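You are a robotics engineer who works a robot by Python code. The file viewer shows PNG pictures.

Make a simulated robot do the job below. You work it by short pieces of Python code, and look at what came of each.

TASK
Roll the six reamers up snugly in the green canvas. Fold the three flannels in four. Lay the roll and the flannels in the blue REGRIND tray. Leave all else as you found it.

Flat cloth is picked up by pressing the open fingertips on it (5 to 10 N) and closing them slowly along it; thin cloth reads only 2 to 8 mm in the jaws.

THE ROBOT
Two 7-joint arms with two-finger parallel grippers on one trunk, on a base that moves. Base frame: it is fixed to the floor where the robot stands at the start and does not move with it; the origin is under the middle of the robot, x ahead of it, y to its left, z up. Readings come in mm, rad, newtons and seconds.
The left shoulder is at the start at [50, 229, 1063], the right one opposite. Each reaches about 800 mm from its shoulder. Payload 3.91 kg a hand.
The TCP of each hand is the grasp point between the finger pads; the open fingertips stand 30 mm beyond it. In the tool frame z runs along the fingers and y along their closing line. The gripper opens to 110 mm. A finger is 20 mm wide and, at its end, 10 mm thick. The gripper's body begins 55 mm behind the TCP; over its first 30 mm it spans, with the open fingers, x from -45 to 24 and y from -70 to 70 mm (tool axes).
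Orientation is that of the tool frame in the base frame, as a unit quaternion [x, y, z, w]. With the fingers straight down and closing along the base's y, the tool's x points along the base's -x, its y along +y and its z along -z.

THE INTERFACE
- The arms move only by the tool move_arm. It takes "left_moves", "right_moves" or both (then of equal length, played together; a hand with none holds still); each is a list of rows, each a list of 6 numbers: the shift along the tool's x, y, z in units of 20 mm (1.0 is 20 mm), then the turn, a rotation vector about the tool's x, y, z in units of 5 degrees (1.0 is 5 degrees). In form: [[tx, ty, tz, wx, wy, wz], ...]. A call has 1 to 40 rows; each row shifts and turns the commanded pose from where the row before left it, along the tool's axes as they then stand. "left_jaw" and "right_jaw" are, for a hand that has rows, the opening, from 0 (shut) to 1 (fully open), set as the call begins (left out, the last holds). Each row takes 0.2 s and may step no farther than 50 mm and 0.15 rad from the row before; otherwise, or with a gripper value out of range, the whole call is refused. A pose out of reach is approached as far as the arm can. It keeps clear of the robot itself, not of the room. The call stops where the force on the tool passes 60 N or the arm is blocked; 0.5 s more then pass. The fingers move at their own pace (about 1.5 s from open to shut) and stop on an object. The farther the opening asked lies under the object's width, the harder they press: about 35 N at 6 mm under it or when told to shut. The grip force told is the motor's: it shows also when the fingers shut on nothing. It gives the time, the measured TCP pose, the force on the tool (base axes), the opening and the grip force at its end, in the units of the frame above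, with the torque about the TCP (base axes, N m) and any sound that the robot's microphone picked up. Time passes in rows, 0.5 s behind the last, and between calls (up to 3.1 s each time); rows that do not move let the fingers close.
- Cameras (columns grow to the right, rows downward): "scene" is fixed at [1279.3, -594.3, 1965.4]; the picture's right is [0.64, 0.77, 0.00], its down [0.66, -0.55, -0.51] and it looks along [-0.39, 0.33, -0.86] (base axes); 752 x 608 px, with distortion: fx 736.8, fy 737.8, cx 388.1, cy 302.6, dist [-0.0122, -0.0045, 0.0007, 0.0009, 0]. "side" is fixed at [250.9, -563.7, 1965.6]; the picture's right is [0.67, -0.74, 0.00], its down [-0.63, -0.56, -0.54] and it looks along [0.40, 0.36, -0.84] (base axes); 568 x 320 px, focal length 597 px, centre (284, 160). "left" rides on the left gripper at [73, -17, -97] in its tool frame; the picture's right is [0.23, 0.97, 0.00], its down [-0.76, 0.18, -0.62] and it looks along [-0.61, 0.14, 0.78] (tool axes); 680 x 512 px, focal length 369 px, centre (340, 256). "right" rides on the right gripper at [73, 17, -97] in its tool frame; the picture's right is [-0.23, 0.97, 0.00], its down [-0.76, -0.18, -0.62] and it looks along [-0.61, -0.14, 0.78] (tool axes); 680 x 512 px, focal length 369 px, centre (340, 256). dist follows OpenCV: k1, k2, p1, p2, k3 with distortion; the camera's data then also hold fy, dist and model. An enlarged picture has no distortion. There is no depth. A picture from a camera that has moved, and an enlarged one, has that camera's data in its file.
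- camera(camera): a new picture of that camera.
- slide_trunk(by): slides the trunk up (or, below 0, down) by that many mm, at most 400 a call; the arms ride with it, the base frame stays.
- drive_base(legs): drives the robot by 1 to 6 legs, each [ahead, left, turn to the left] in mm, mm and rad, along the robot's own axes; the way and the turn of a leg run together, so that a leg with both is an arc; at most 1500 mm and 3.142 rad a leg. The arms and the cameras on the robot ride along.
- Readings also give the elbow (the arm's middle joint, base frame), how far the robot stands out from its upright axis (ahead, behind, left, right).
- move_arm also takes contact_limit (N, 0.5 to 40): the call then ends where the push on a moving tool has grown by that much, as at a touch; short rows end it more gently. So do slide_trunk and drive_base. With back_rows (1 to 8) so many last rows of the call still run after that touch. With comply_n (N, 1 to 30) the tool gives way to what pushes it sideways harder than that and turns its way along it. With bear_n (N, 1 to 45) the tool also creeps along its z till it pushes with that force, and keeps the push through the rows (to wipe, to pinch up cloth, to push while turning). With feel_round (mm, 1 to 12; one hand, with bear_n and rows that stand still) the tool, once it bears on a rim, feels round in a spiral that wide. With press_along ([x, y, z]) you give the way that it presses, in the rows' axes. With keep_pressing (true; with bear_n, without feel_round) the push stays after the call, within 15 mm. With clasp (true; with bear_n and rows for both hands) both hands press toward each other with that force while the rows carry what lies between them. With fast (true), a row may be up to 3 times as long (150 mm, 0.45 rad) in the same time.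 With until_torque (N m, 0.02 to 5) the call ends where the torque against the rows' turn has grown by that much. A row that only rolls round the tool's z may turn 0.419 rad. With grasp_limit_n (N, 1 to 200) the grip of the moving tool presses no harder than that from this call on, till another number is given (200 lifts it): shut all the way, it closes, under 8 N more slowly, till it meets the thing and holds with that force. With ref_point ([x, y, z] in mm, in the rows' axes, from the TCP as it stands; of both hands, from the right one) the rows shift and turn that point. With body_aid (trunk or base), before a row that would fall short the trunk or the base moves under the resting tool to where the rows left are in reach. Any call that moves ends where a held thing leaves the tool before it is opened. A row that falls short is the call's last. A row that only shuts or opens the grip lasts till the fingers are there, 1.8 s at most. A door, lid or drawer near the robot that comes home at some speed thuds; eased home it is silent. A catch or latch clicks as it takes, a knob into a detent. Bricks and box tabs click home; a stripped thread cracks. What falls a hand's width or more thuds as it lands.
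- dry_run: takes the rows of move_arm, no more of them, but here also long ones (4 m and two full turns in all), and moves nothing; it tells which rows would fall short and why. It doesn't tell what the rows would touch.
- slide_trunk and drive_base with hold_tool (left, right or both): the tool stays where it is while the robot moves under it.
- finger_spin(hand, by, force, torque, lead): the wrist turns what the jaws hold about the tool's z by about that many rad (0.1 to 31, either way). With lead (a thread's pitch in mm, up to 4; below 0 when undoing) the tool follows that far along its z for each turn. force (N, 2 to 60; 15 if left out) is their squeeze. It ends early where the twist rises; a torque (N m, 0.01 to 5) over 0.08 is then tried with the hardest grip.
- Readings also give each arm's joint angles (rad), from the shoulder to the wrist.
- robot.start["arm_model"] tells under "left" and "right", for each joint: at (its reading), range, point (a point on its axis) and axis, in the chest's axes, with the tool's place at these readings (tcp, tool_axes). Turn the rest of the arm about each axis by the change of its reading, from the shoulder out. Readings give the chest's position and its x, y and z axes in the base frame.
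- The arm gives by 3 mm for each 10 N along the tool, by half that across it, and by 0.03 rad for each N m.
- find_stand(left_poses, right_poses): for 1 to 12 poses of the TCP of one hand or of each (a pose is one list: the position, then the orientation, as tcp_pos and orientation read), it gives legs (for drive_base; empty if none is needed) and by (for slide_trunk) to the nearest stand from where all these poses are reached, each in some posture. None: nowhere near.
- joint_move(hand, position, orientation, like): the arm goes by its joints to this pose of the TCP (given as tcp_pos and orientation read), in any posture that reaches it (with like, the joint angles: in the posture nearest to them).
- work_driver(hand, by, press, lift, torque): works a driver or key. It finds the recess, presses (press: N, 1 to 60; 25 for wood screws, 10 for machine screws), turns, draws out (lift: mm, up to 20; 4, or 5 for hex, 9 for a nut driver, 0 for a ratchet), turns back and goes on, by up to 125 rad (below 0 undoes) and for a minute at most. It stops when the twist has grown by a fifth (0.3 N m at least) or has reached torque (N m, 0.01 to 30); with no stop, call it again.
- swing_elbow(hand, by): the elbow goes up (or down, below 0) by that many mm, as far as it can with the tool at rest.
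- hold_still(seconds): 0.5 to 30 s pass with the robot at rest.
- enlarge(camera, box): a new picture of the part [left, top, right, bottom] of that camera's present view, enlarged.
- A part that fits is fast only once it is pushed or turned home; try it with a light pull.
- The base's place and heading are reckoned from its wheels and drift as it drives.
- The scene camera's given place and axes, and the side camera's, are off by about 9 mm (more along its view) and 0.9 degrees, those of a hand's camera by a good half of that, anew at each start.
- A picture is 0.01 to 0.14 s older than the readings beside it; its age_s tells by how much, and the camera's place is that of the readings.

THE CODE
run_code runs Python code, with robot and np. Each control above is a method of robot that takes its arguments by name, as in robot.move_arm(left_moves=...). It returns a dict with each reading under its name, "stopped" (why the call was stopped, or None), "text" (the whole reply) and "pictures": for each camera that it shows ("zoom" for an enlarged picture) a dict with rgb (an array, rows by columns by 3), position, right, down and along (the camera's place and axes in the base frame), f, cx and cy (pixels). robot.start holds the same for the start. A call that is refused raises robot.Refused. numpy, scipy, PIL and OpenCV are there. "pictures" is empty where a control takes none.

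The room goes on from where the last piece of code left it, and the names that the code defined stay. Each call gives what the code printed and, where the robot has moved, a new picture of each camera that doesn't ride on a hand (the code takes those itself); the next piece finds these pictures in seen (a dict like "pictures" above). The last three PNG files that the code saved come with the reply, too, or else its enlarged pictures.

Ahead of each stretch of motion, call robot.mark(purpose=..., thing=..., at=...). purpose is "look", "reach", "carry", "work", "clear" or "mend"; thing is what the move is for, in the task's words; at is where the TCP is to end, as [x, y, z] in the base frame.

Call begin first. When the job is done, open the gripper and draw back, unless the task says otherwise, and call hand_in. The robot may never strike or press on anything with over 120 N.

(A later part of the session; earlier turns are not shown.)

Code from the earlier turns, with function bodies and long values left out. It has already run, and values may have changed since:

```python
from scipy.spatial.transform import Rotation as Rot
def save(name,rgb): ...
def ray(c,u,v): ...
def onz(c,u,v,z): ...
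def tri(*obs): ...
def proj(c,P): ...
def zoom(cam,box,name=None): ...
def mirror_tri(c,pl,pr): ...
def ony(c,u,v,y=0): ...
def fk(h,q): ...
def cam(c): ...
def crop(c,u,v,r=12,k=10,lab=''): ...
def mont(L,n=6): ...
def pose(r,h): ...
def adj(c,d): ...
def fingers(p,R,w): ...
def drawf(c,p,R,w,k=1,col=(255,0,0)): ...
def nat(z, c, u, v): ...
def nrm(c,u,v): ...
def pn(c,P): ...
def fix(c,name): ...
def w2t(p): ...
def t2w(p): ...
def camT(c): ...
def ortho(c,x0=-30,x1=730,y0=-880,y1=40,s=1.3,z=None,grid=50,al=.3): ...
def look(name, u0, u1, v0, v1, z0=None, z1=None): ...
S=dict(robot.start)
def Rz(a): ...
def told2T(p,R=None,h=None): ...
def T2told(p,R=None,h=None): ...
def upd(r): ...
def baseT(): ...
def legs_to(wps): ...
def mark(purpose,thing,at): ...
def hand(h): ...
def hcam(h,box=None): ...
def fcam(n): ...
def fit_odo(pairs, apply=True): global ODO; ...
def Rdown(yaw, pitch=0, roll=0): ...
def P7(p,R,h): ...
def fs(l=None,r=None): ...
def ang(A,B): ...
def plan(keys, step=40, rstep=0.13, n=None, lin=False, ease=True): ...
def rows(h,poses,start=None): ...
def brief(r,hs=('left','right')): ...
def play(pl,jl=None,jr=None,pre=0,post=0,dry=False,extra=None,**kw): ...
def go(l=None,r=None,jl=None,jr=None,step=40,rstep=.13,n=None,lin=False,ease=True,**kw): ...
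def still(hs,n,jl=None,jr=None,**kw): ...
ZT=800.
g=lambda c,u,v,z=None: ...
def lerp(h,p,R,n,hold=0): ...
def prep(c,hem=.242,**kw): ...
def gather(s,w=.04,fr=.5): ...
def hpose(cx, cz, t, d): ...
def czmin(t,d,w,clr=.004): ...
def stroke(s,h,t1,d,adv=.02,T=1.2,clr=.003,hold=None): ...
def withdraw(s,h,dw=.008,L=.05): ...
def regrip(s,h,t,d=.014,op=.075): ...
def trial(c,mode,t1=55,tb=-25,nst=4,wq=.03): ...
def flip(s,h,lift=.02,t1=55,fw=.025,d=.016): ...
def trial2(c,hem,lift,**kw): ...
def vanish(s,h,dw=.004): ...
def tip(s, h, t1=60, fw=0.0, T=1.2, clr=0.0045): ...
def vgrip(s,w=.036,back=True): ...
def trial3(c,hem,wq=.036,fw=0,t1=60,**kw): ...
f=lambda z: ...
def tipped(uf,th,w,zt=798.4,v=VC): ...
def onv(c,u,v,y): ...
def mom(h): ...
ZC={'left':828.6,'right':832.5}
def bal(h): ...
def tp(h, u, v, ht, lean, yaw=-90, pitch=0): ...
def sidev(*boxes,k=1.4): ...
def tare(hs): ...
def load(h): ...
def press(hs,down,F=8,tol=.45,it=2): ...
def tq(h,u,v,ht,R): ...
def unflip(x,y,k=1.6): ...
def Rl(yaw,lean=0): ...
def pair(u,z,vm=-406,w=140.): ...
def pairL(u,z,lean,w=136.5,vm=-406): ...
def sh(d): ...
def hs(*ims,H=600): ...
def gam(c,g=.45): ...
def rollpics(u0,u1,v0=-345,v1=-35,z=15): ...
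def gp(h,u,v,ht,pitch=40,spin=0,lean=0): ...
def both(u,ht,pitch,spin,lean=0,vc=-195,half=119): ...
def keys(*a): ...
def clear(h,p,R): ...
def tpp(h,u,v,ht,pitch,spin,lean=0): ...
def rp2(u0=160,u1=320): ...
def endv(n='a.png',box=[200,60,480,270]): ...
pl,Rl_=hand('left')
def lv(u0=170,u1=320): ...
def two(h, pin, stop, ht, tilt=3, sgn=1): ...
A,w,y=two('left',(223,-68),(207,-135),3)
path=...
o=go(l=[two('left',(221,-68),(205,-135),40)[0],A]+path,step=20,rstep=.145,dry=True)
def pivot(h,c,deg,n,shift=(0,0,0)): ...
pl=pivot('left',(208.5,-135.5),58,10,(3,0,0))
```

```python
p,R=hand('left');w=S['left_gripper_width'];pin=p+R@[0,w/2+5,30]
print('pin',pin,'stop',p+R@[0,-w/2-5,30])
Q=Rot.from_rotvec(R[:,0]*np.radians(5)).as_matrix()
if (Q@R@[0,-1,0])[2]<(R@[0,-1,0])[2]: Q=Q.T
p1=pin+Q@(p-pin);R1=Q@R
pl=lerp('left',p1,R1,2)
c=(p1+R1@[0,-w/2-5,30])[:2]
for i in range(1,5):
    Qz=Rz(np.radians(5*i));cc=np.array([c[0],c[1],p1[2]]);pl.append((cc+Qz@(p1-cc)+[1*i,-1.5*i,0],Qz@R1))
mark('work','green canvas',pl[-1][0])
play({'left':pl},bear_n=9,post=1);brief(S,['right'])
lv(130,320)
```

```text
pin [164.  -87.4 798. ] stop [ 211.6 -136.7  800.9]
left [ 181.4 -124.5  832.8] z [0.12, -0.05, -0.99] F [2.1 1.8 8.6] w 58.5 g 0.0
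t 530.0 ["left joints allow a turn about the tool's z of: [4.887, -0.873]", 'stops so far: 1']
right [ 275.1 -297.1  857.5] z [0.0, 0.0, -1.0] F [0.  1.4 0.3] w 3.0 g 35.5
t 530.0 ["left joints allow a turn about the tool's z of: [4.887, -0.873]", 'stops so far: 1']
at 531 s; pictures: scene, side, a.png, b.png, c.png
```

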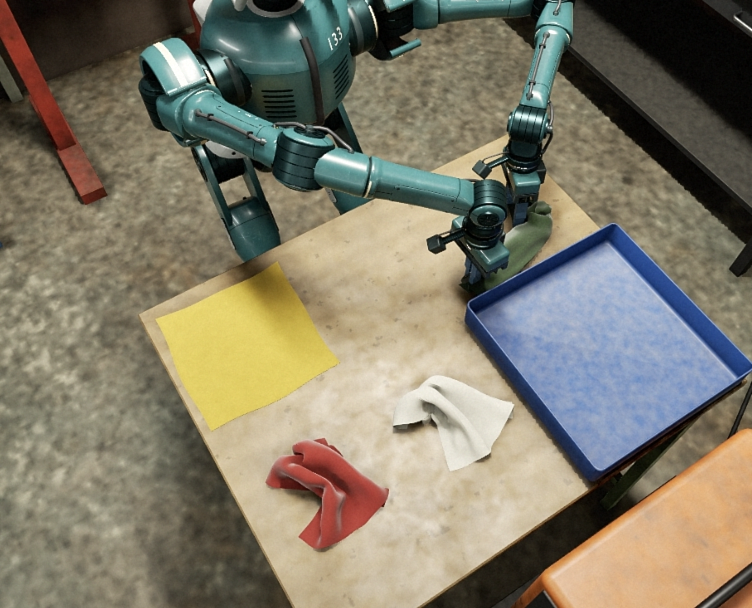

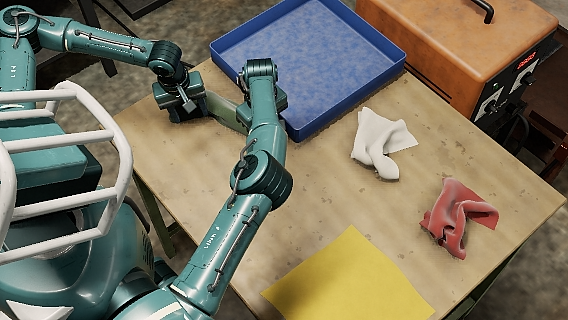

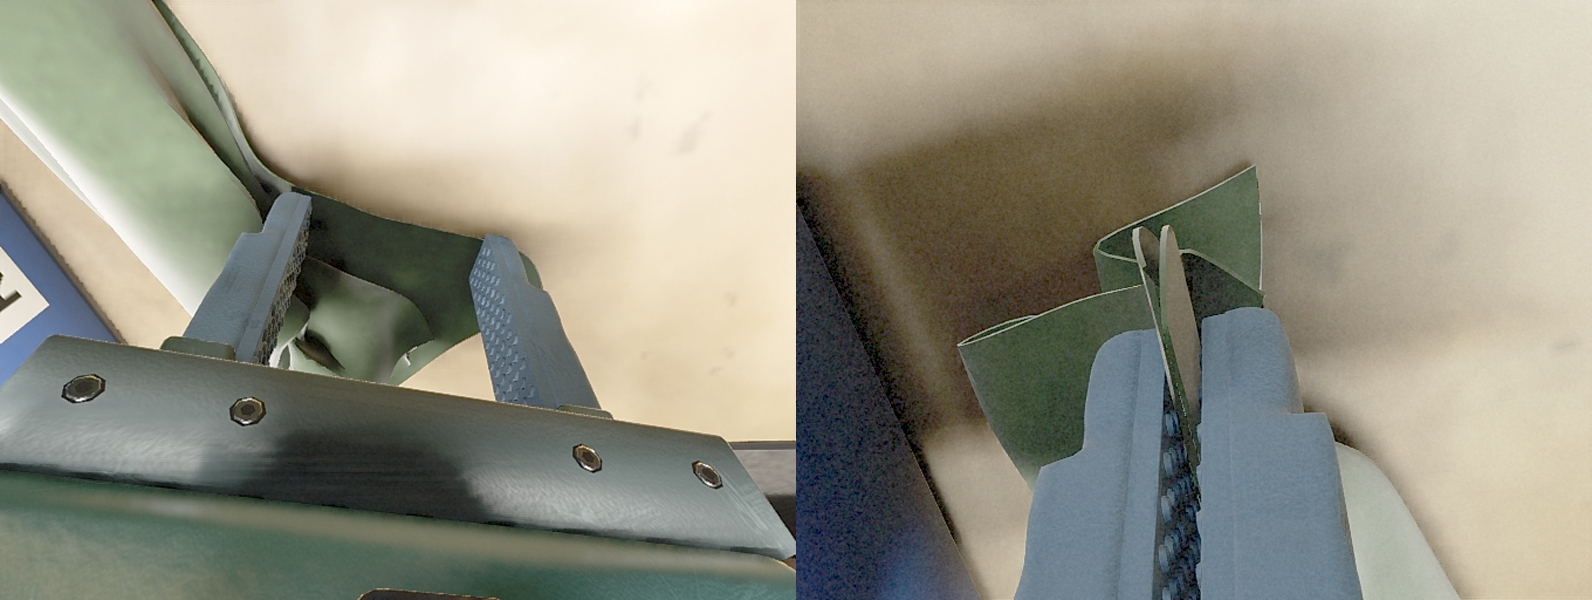

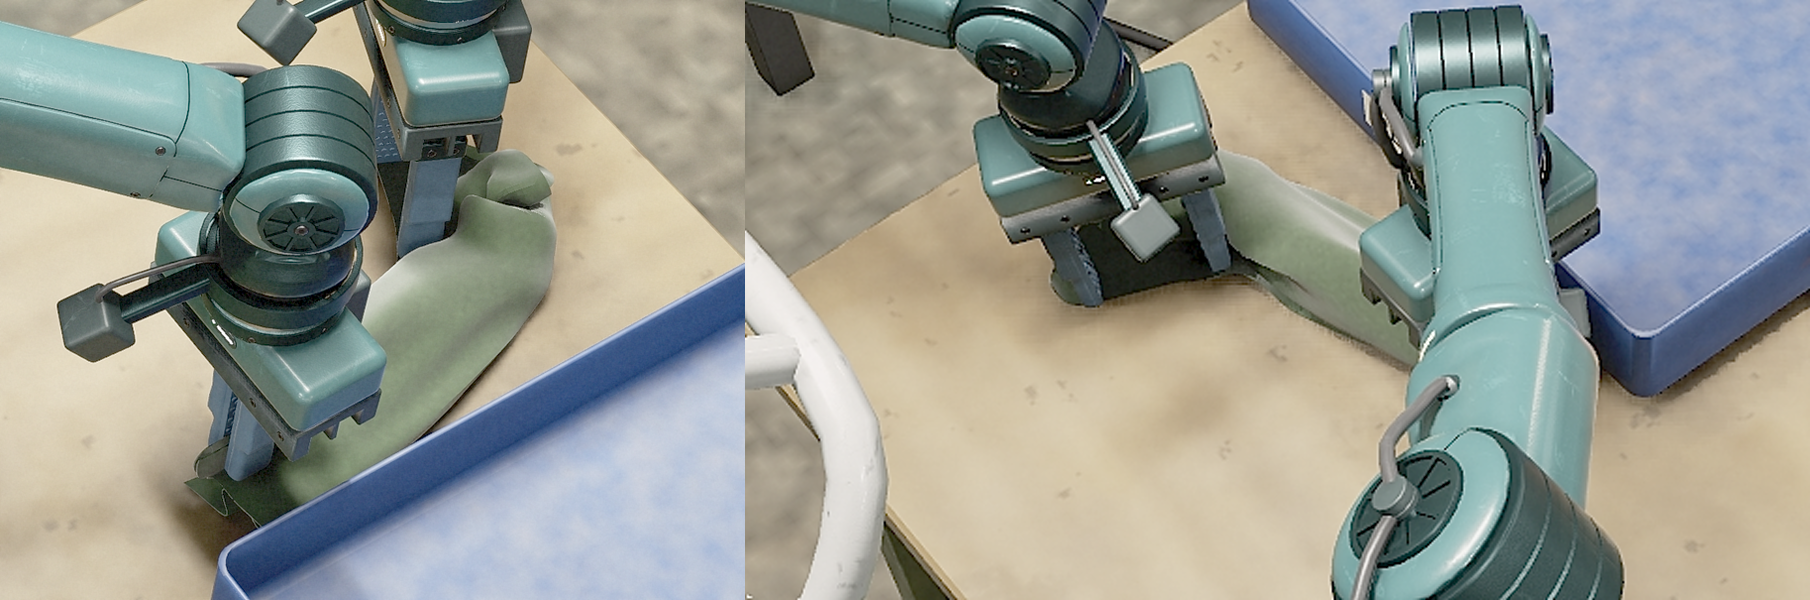

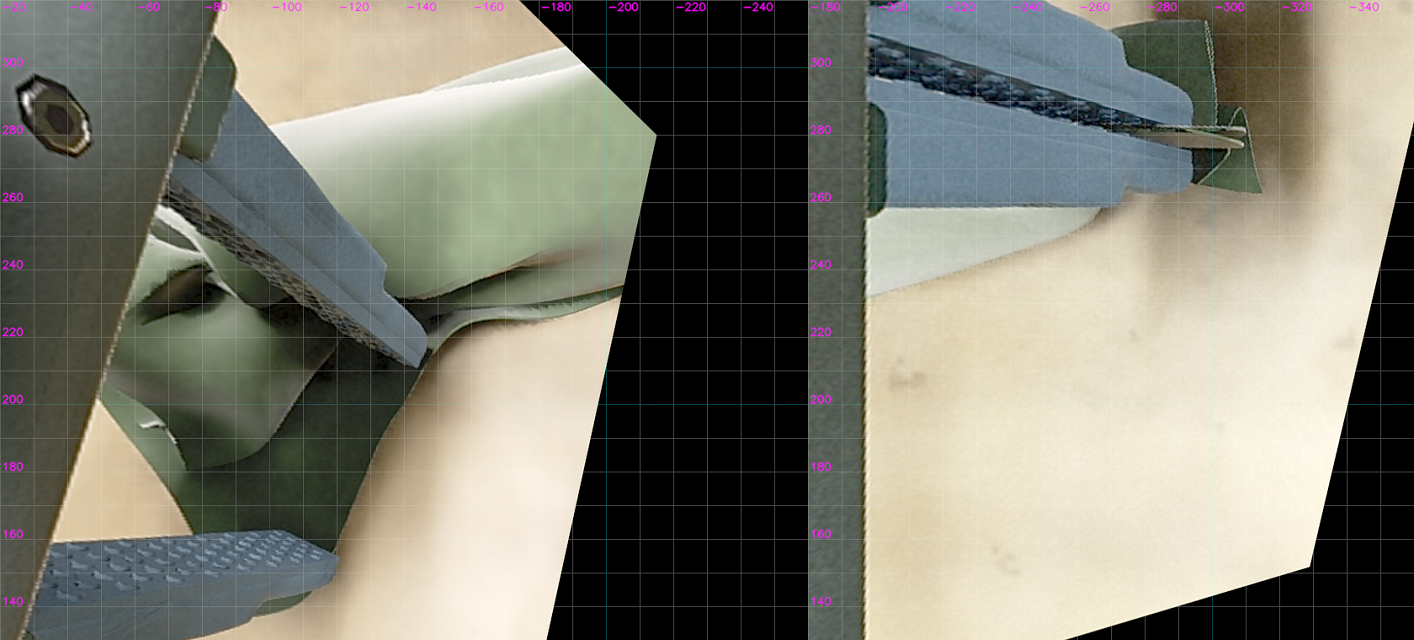

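```python
K=[tpp('right',288,-293,24,0,180),tpp('right',298,-286,18,0,180)]
o=go(r=K+[tpp('right',292,-292,45,0,180),tpp('right',250,-300,45,0,170)],step=10,dry=True)
if 'every row' in o['text']:
    mark('work','green canvas',K[-1][0])
    go(r=K,step=8)
    mark('clear','green canvas',tpp('right',255,-300,45,0,170)[0])
    still(['right'],2,jr=12)
    go(r=[tpp('right',296,-288,46,0,180),tpp('right',256,-300,48,0,170)],step=14)
    def rv(u0=130,u1=330):
        cl=hcam('left');cr=hcam('right')
        save('a.png',hs(gam(cl,.5),gam(cr,.5)))
        save('b.png',hs(gam(look('scene',u0,u1,-335,-30),.55),gam(look('side',u0,u1,-335,-30),.55)))
        save('c.png',hs(gam({'rgb':ortho(cl,u0,u1,-240,-20,4,ZT-1,10,.1)},.55),gam({'rgb':ortho(cr,u0,u1,-360,-160,4,ZT+3,10,.1)},.55),H=720))
    rv()
```

```text
12 rows: every row is in reach
right [ 299.4 -286.4  849.5] z [-0.0, -0.0, -1.0] F [-0.5  0.5  0.5] w 3.0 g 34.5
t 533.2 ["right joints allow a turn about the tool's z of: [0.524, -5.411]", 'stops so far: 1']
right [ 299.4 -286.6  849.6] z [-0.0, -0.0, -1.0] F [-0.3  0.4  0.4] w 12.0 g 0.1
t 534.1 ["right joints allow a turn about the tool's z of: [0.524, -5.411]", 'stops so far: 1']
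right [ 255.4 -299.1  880.5] z [0.0, 0.0, -1.0] F [0.2 0.1 0.2] w 12.0 g 0.1
t 536.0 ["right joints allow a turn about the tool's z of: [0.524, -5.411]", 'stops so far: 1']
at 536 s; pictures: scene, side, a.png, b.png, c.png
```

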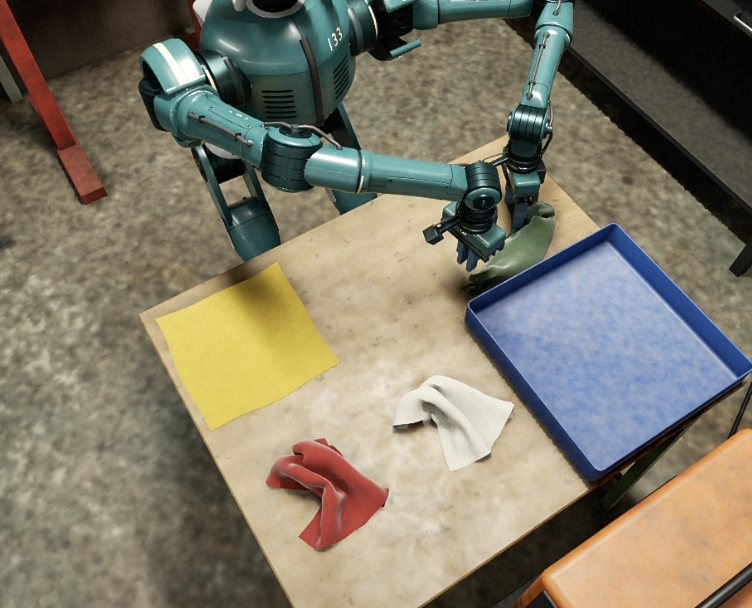

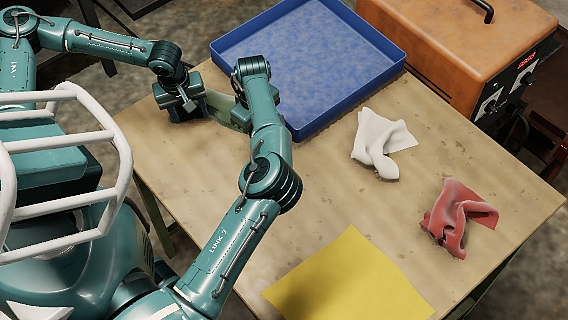

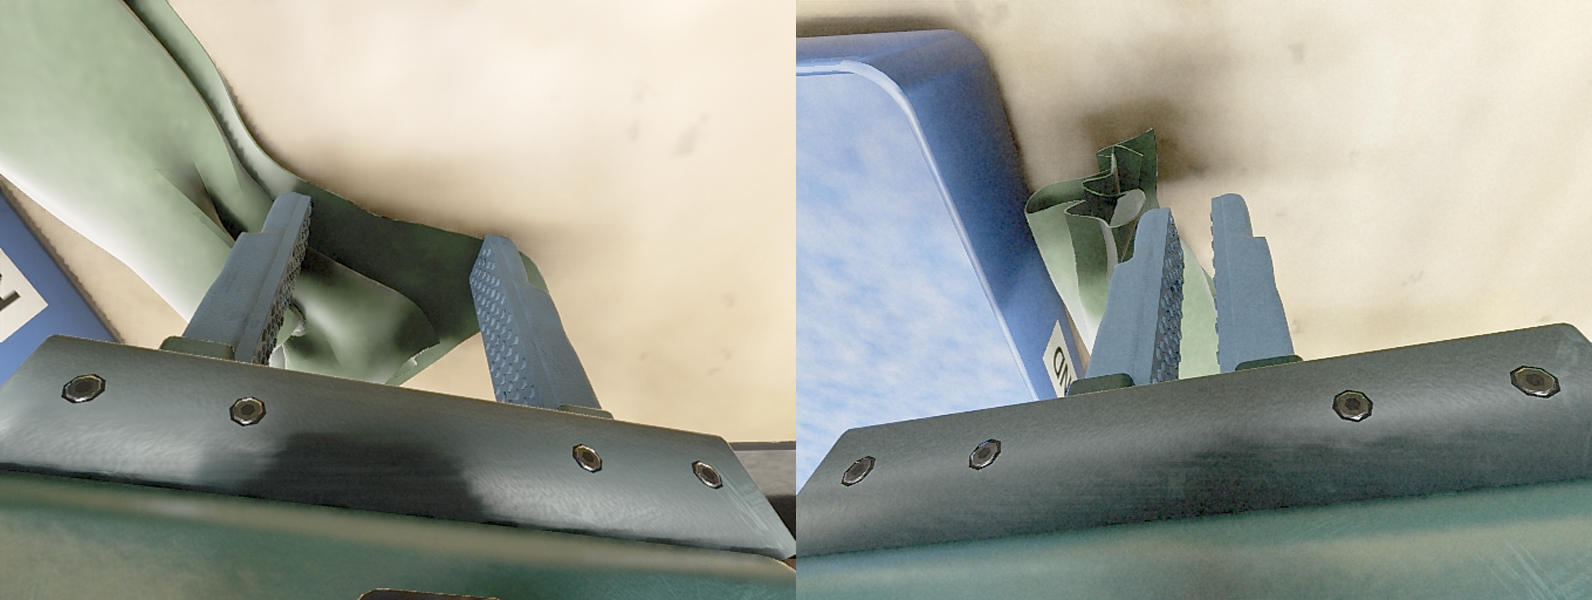

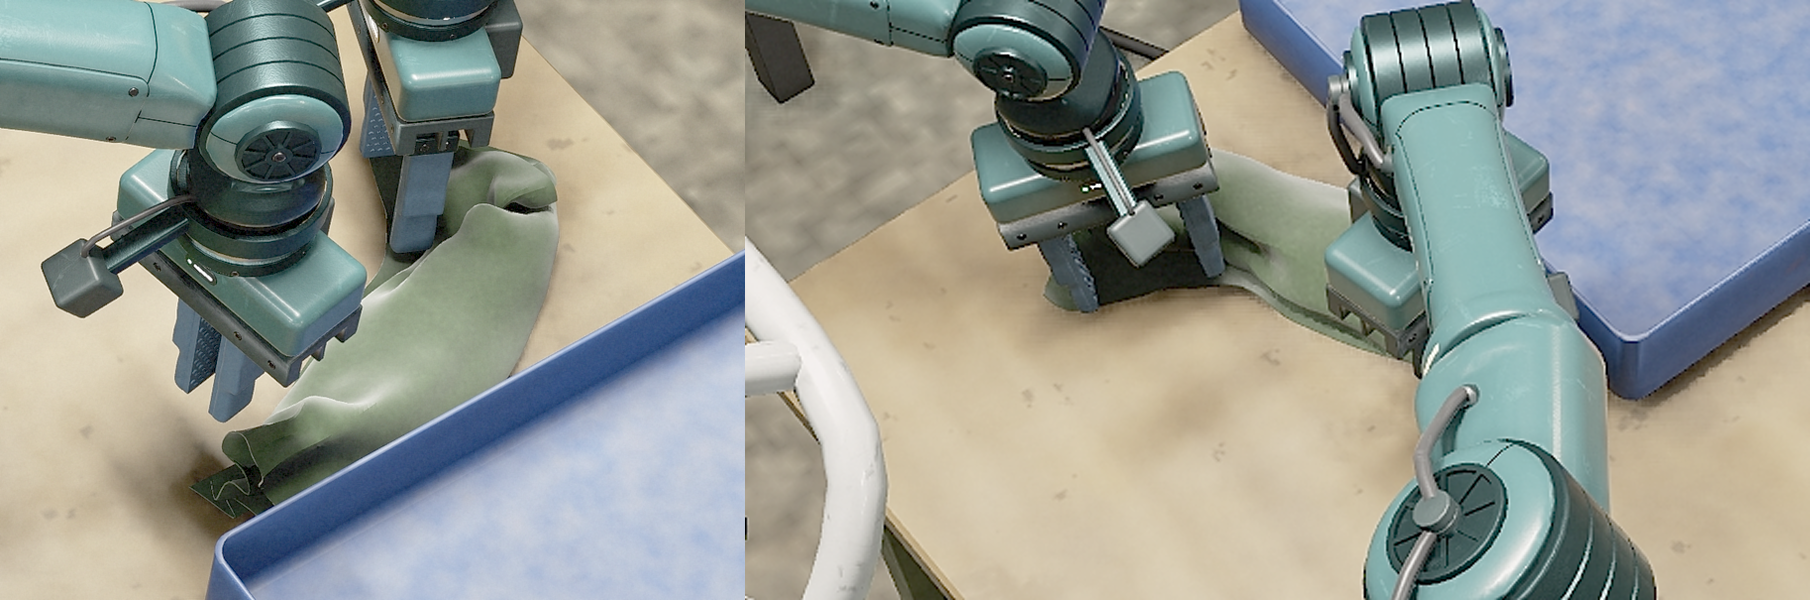

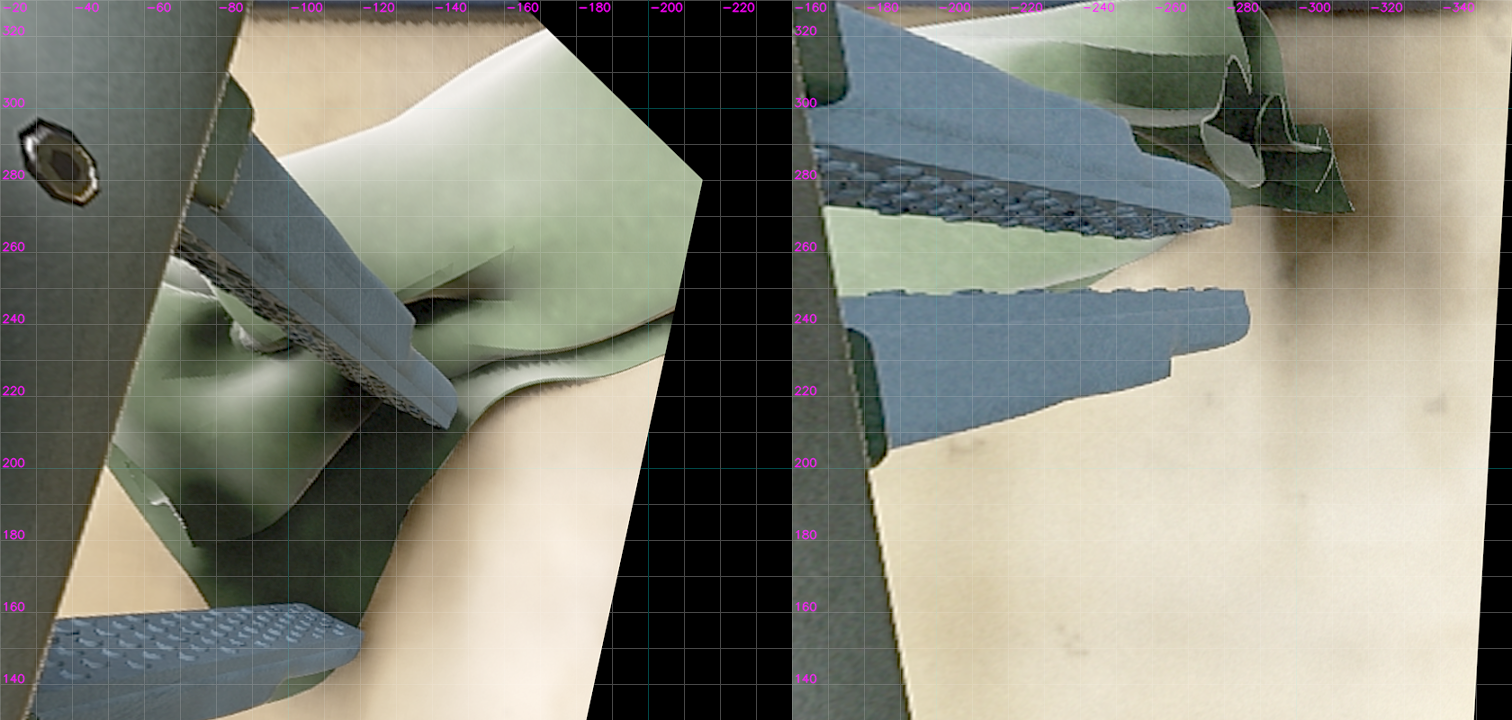

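```python
for pt in(15,22,28):
    K=[tpp('right',240,-262,48,pt*.6,168),tpp('right',230,-215,22,pt,166)]
    o=go(r=K+[tpp('right',238,-215,3,pt,166),tpp('right',200,-225,3,pt,166)],step=15,dry=True)
    if 'every row' in o['text']: break
if 'every row' in o['text']:
    print(pt);mark('reach','green canvas',K[-1][0])
    go(r=K,step=15,jr=4)
    rv()
```

```text
12 rows: every row is in reach
15
right [ 230.4 -223.9  853.5] z [-0.01, 0.26, -0.97] F [-0.4  0.1  0.7] w 4.2 g 0.1
t 537.7 ["right joints allow a turn about the tool's z of: [0.524, -5.411]", 'stops so far: 1']
at 538 s; pictures: scene, side, a.png, b.png, c.png
```

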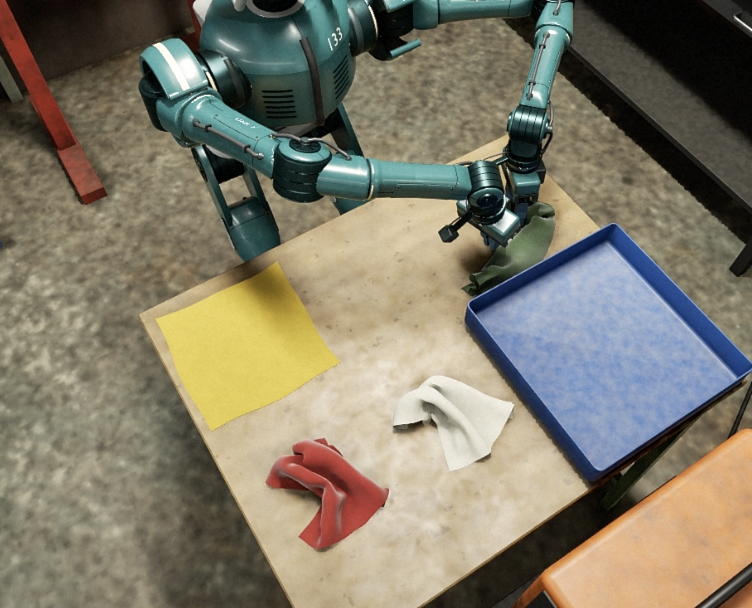

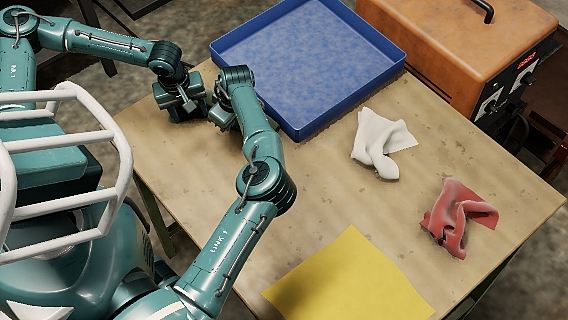

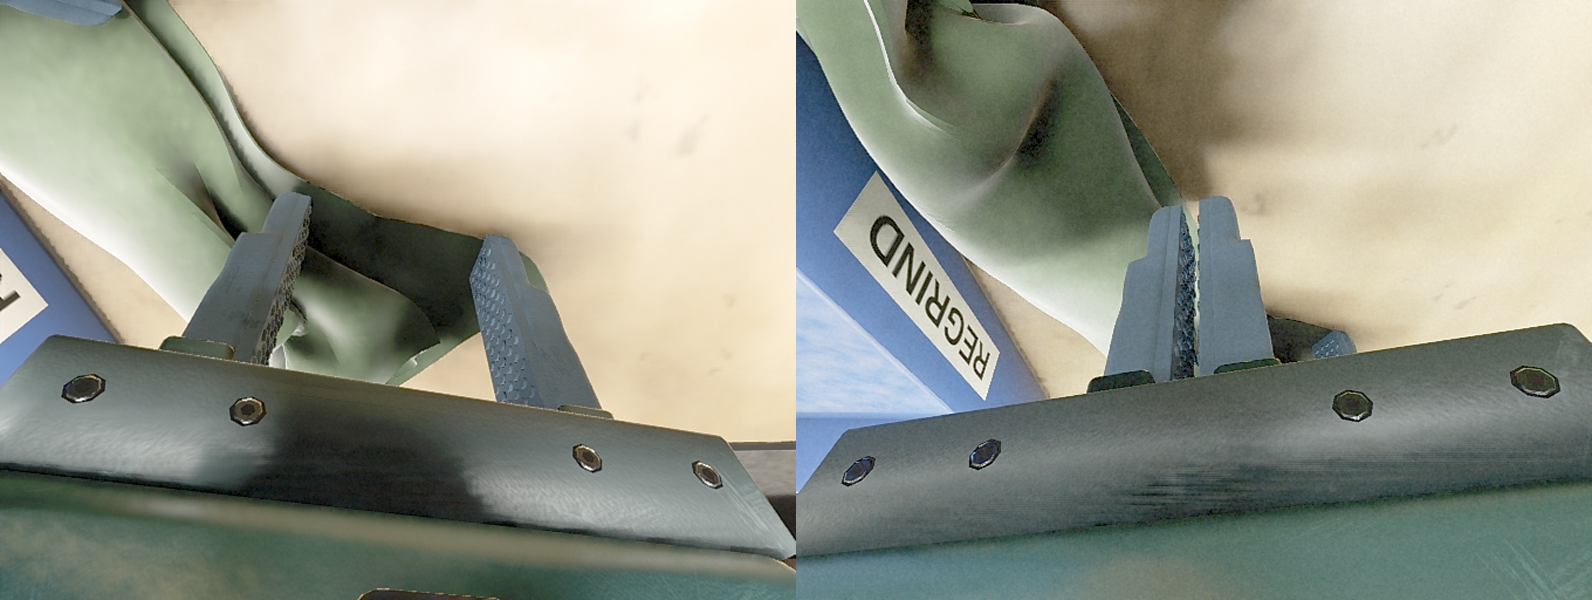

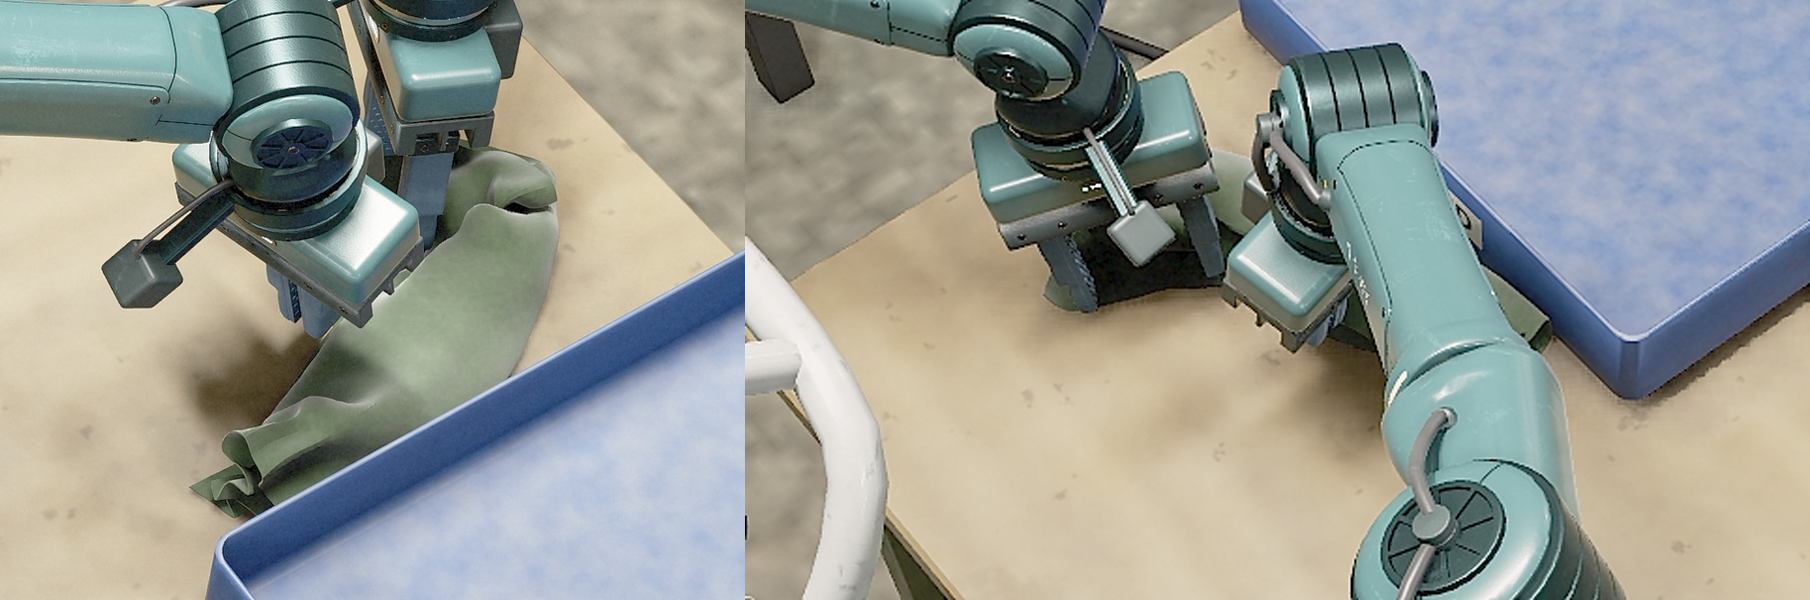

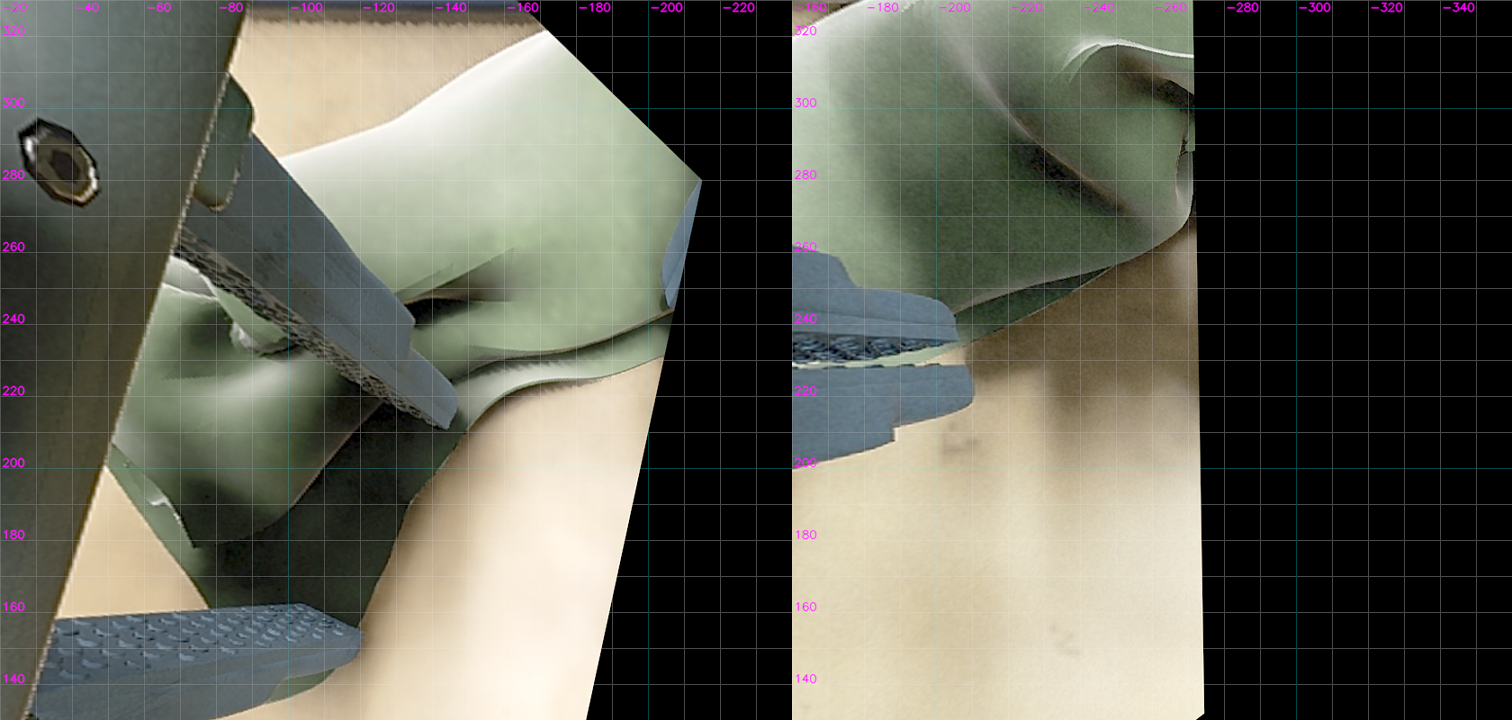

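```python
import inspect
print(hand('left')[0], hand('right')[0])
```

```text
[ 181.2 -124.9  832.8] [ 230.4 -223.9  853.5]
at 538 s; pictures: none, as the robot has not moved
```

```python
rollpics(110,350)
```

```text
at 538 s; pictures: a.png, b.png, c.png
```

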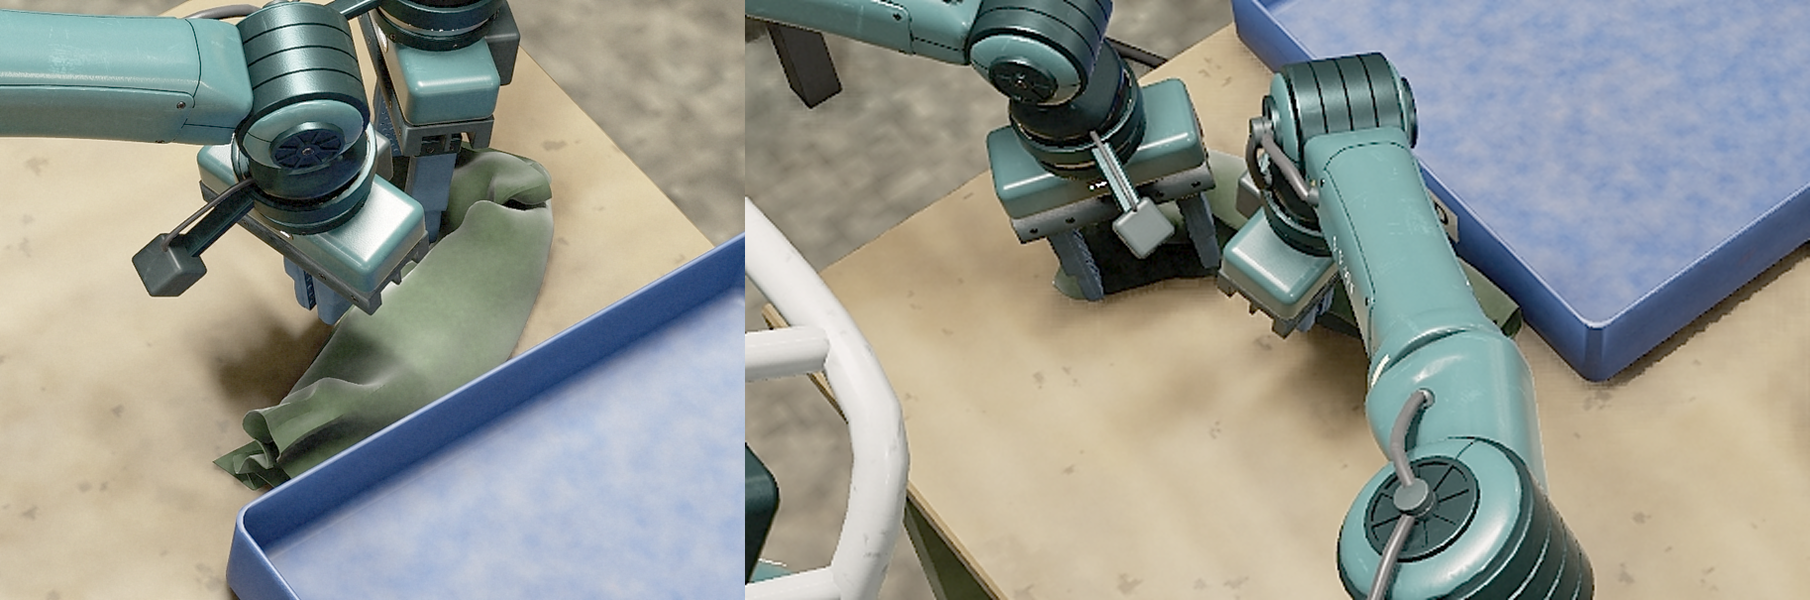

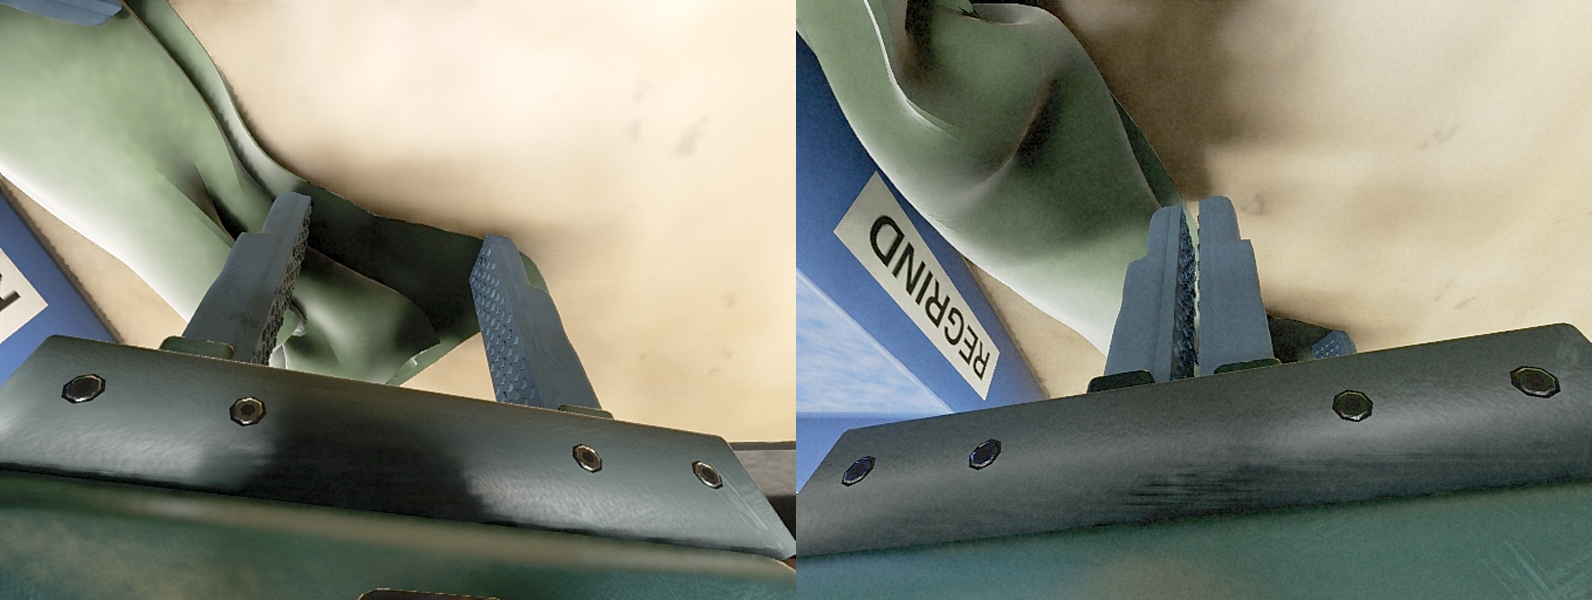

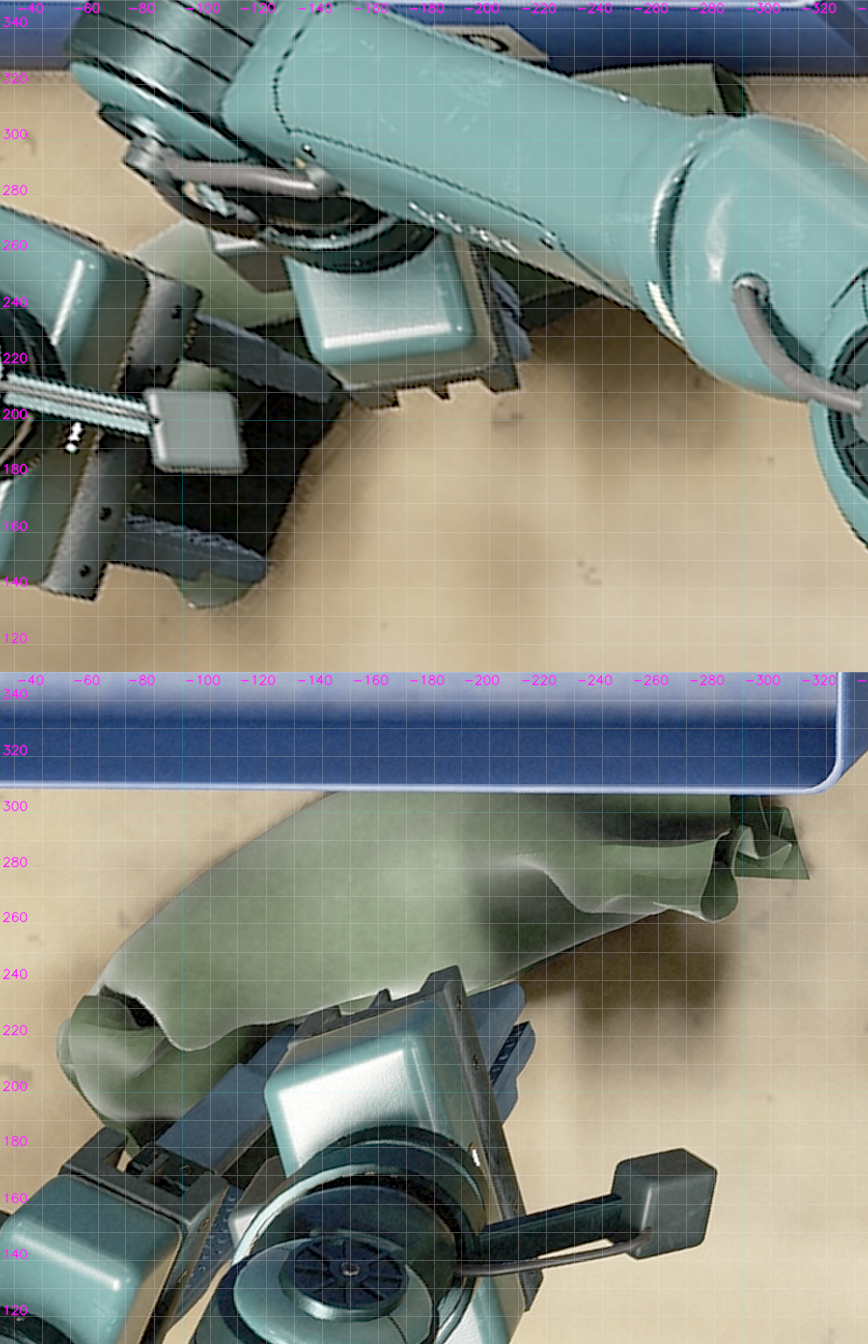

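```python
cl=hcam('left');cr=hcam('right')
save('a.png',hs(gam(hcam('right',[200,40,480,250]),.45),gam(hcam('left',[100,0,380,210]),.45)))
save('b.png',hs(gam({'rgb':ortho(cl,130,300,-260,-80,4,ZT-1,10,.1)},.5),gam({'rgb':ortho(cr,130,300,-340,-160,4,ZT+3,10,.1)},.5),H=720))
print(S['left_force'] if 'left_force' in S else [k for k in S.keys()])
```

```text
['stopped', 'text', 'time_s', 'left_tcp_pos', 'left_orientation', 'left_wrist_force', 'left_moment', 'left_gripper_width', 'left_grip_force', 'left_joint angles', 'left_elbow', 'right_tcp_pos', 'right_orientation', 'right_wrist_force', 'right_moment', 'right_gripper_width', 'right_grip_force', 'right_joint angles', 'right_elbow', 'trunk travel left (down, up)', 'robot x, y, heading', 'stands out', 'chest position', 'chest axes', 'pictures', 'arm_model', 'stops so far', 'stopped in leg 3', "right joints allow a turn about the tool's z of", 'a touch in row 5; it went on from row 7', 'left_mean force', 'right_mean force', "left joints allow a turn about the tool's z of", 'stopped in row 5 (right hand)', 'stopped in row 6 (left hand)', 'stopped in row 6 (right hand)', 'stopped in row 5 (left hand)', 'stopped in row 10 (right hand)', 'stopped in row 8 (left hand)', 'stopped in row 7 (right hand)']
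at 538 s; pictures: a.png, b.png
```

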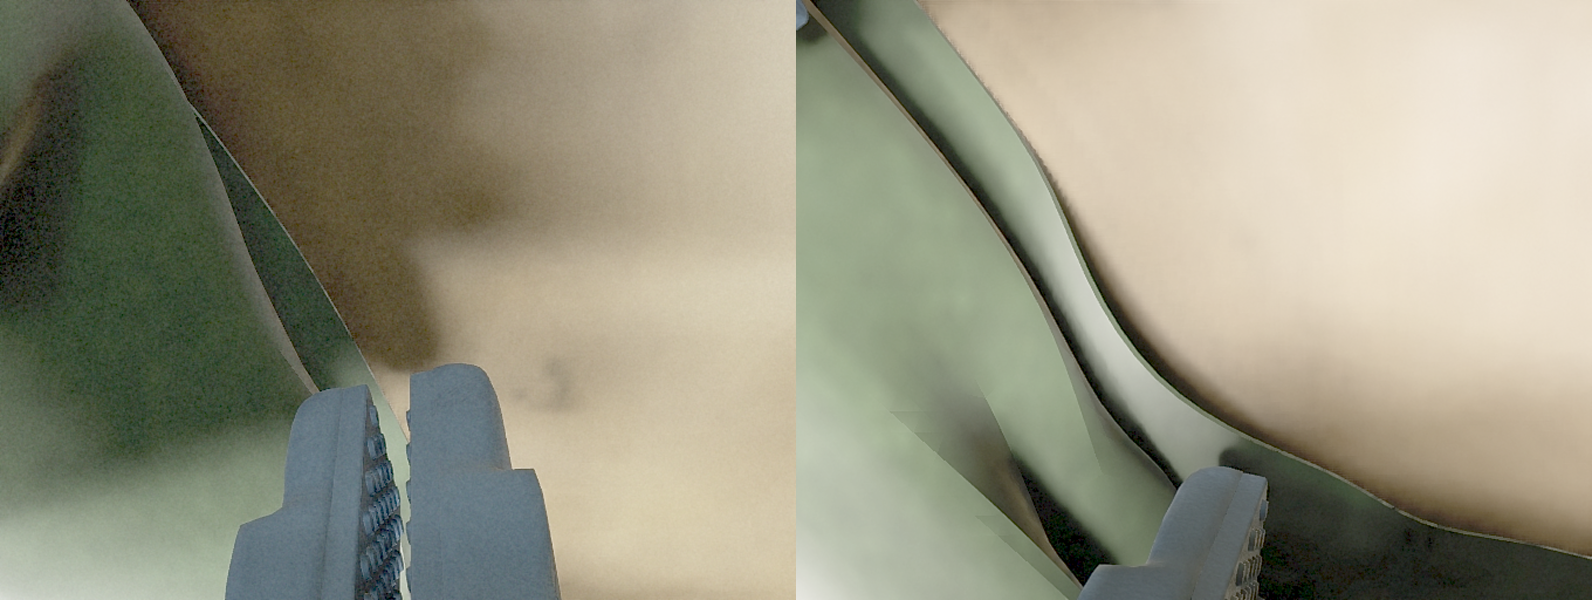

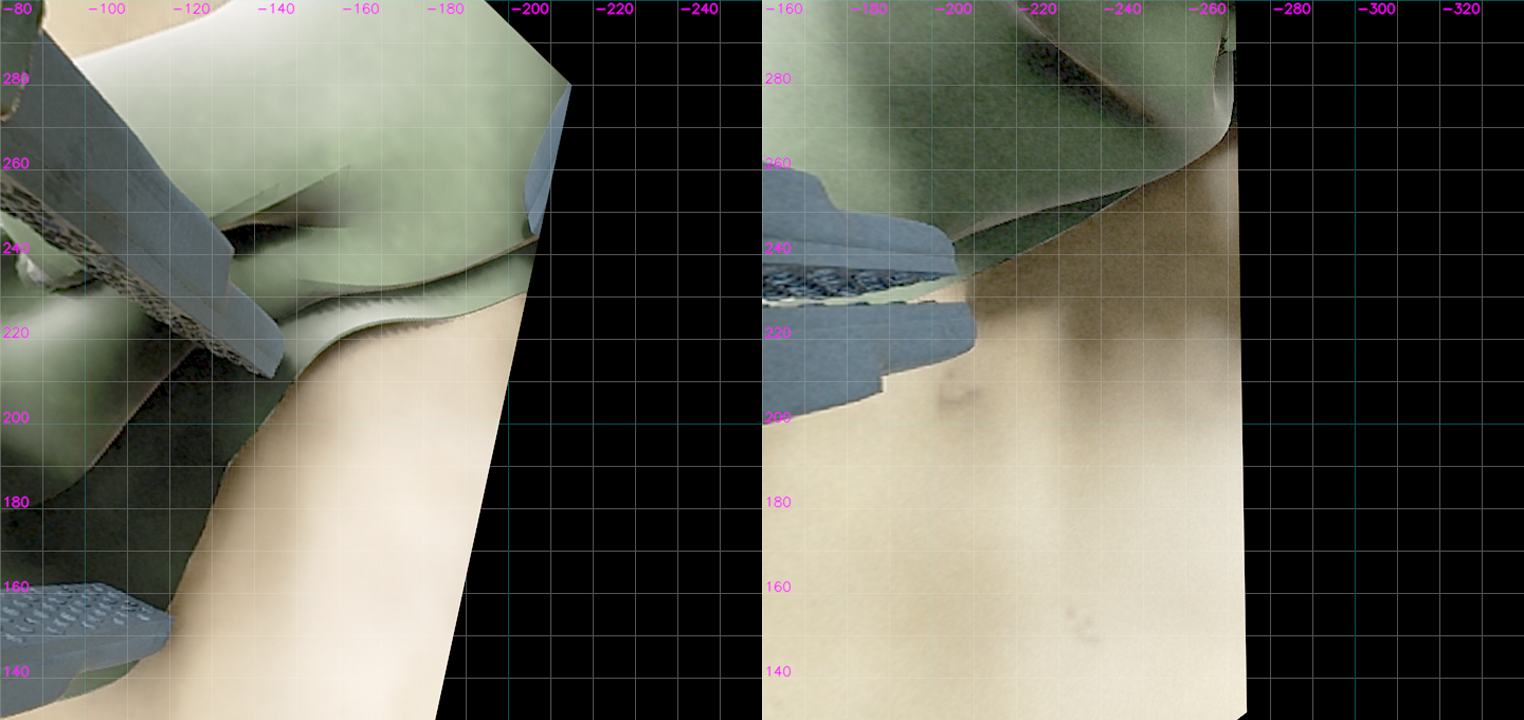

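```python
def pinpose(uv,w,pitch,spin,lean,ht=0,h='right'):
    # pose whose rear finger's lowest corner is at uv, height ht
    p,R=tpp(h,0,0,0,pitch,spin,lean)
    fw=R[:,1]*np.sign(R[0,1]); 
    ox=R[:,0]*(-np.sign(R[2,0]))
    c=R[:,2]*30-fw*(w+10)/2+ox*9
    return np.array([uv[0],uv[1],ZC[h]-30+ht])-c,R
P=pinpose((242.3,-216.5),4,15,163,-12,ht=0)
P0=pinpose((237.5,-218),4,15,163,-12,ht=6)
P1=pinpose((242.3,-216.5),4,15,163,-12,ht=3)
print(P[0],P[1].round(2))
o=go(r=[P0,P1],step=10,dry=True)
```

```text
[ 239.7 -214.   834.4] [[ 0.3 -0.9  0.2]
 [-0.9 -0.3  0.3]
 [-0.2 -0.3 -0.9]]
3 rows: every row is in reach
at 538 s; pictures: scene, side
```

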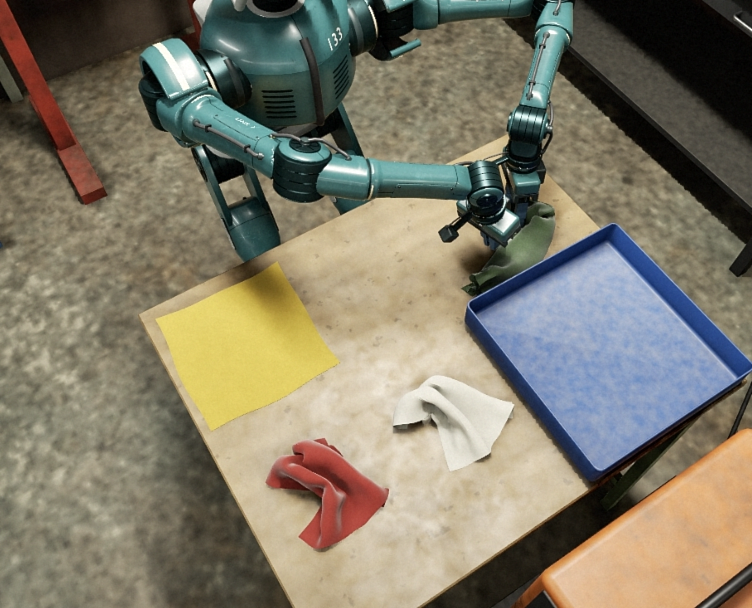

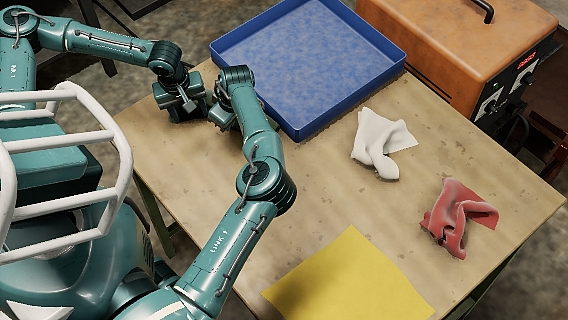

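```python
mark('mend','green canvas: pin the tail edge to tighten the roll',P[0])
tare(['right'])
go(r=[P0,P1],step=10)
r=upd(robot.move_arm(right_moves=[[0,0,.1,0,0,0]]*2+[[0]*6]*3,bear_n=9));brief(r,['left','right'])
print(load('right'))
cl=hcam('left');cr=hcam('right')
save('a.png',hs(gam(hcam('right',[200,40,480,250]),.45),gam(hcam('left',[0,0,380,285]),.45)))
```

```text
right [ 238.3 -213.3  841.2] z [0.21, 0.26, -0.94] F [-3.9 -1.1  9.9] w 3.9 g 0.0
t 538.7 ["right joints allow a turn about the tool's z of: [0.524, -5.585]", 'stops so far: 1']
left [ 181.1 -125.   832.9] z [0.12, -0.05, -0.99] F [2.3 1.3 9.1] w 58.8 g 0.1
right [ 238.6 -212.9  841.2] z [0.21, 0.26, -0.94] F [-3.  -0.2  7.4] w 4.2 g 0.2
t 539.9 ["right joints allow a turn about the tool's z of: [0.524, -5.585]", 'stops so far: 1']
(np.float64(0.04702724474419534), np.float64(7.002295114310435))
at 540 s; pictures: scene, side, a.png
```

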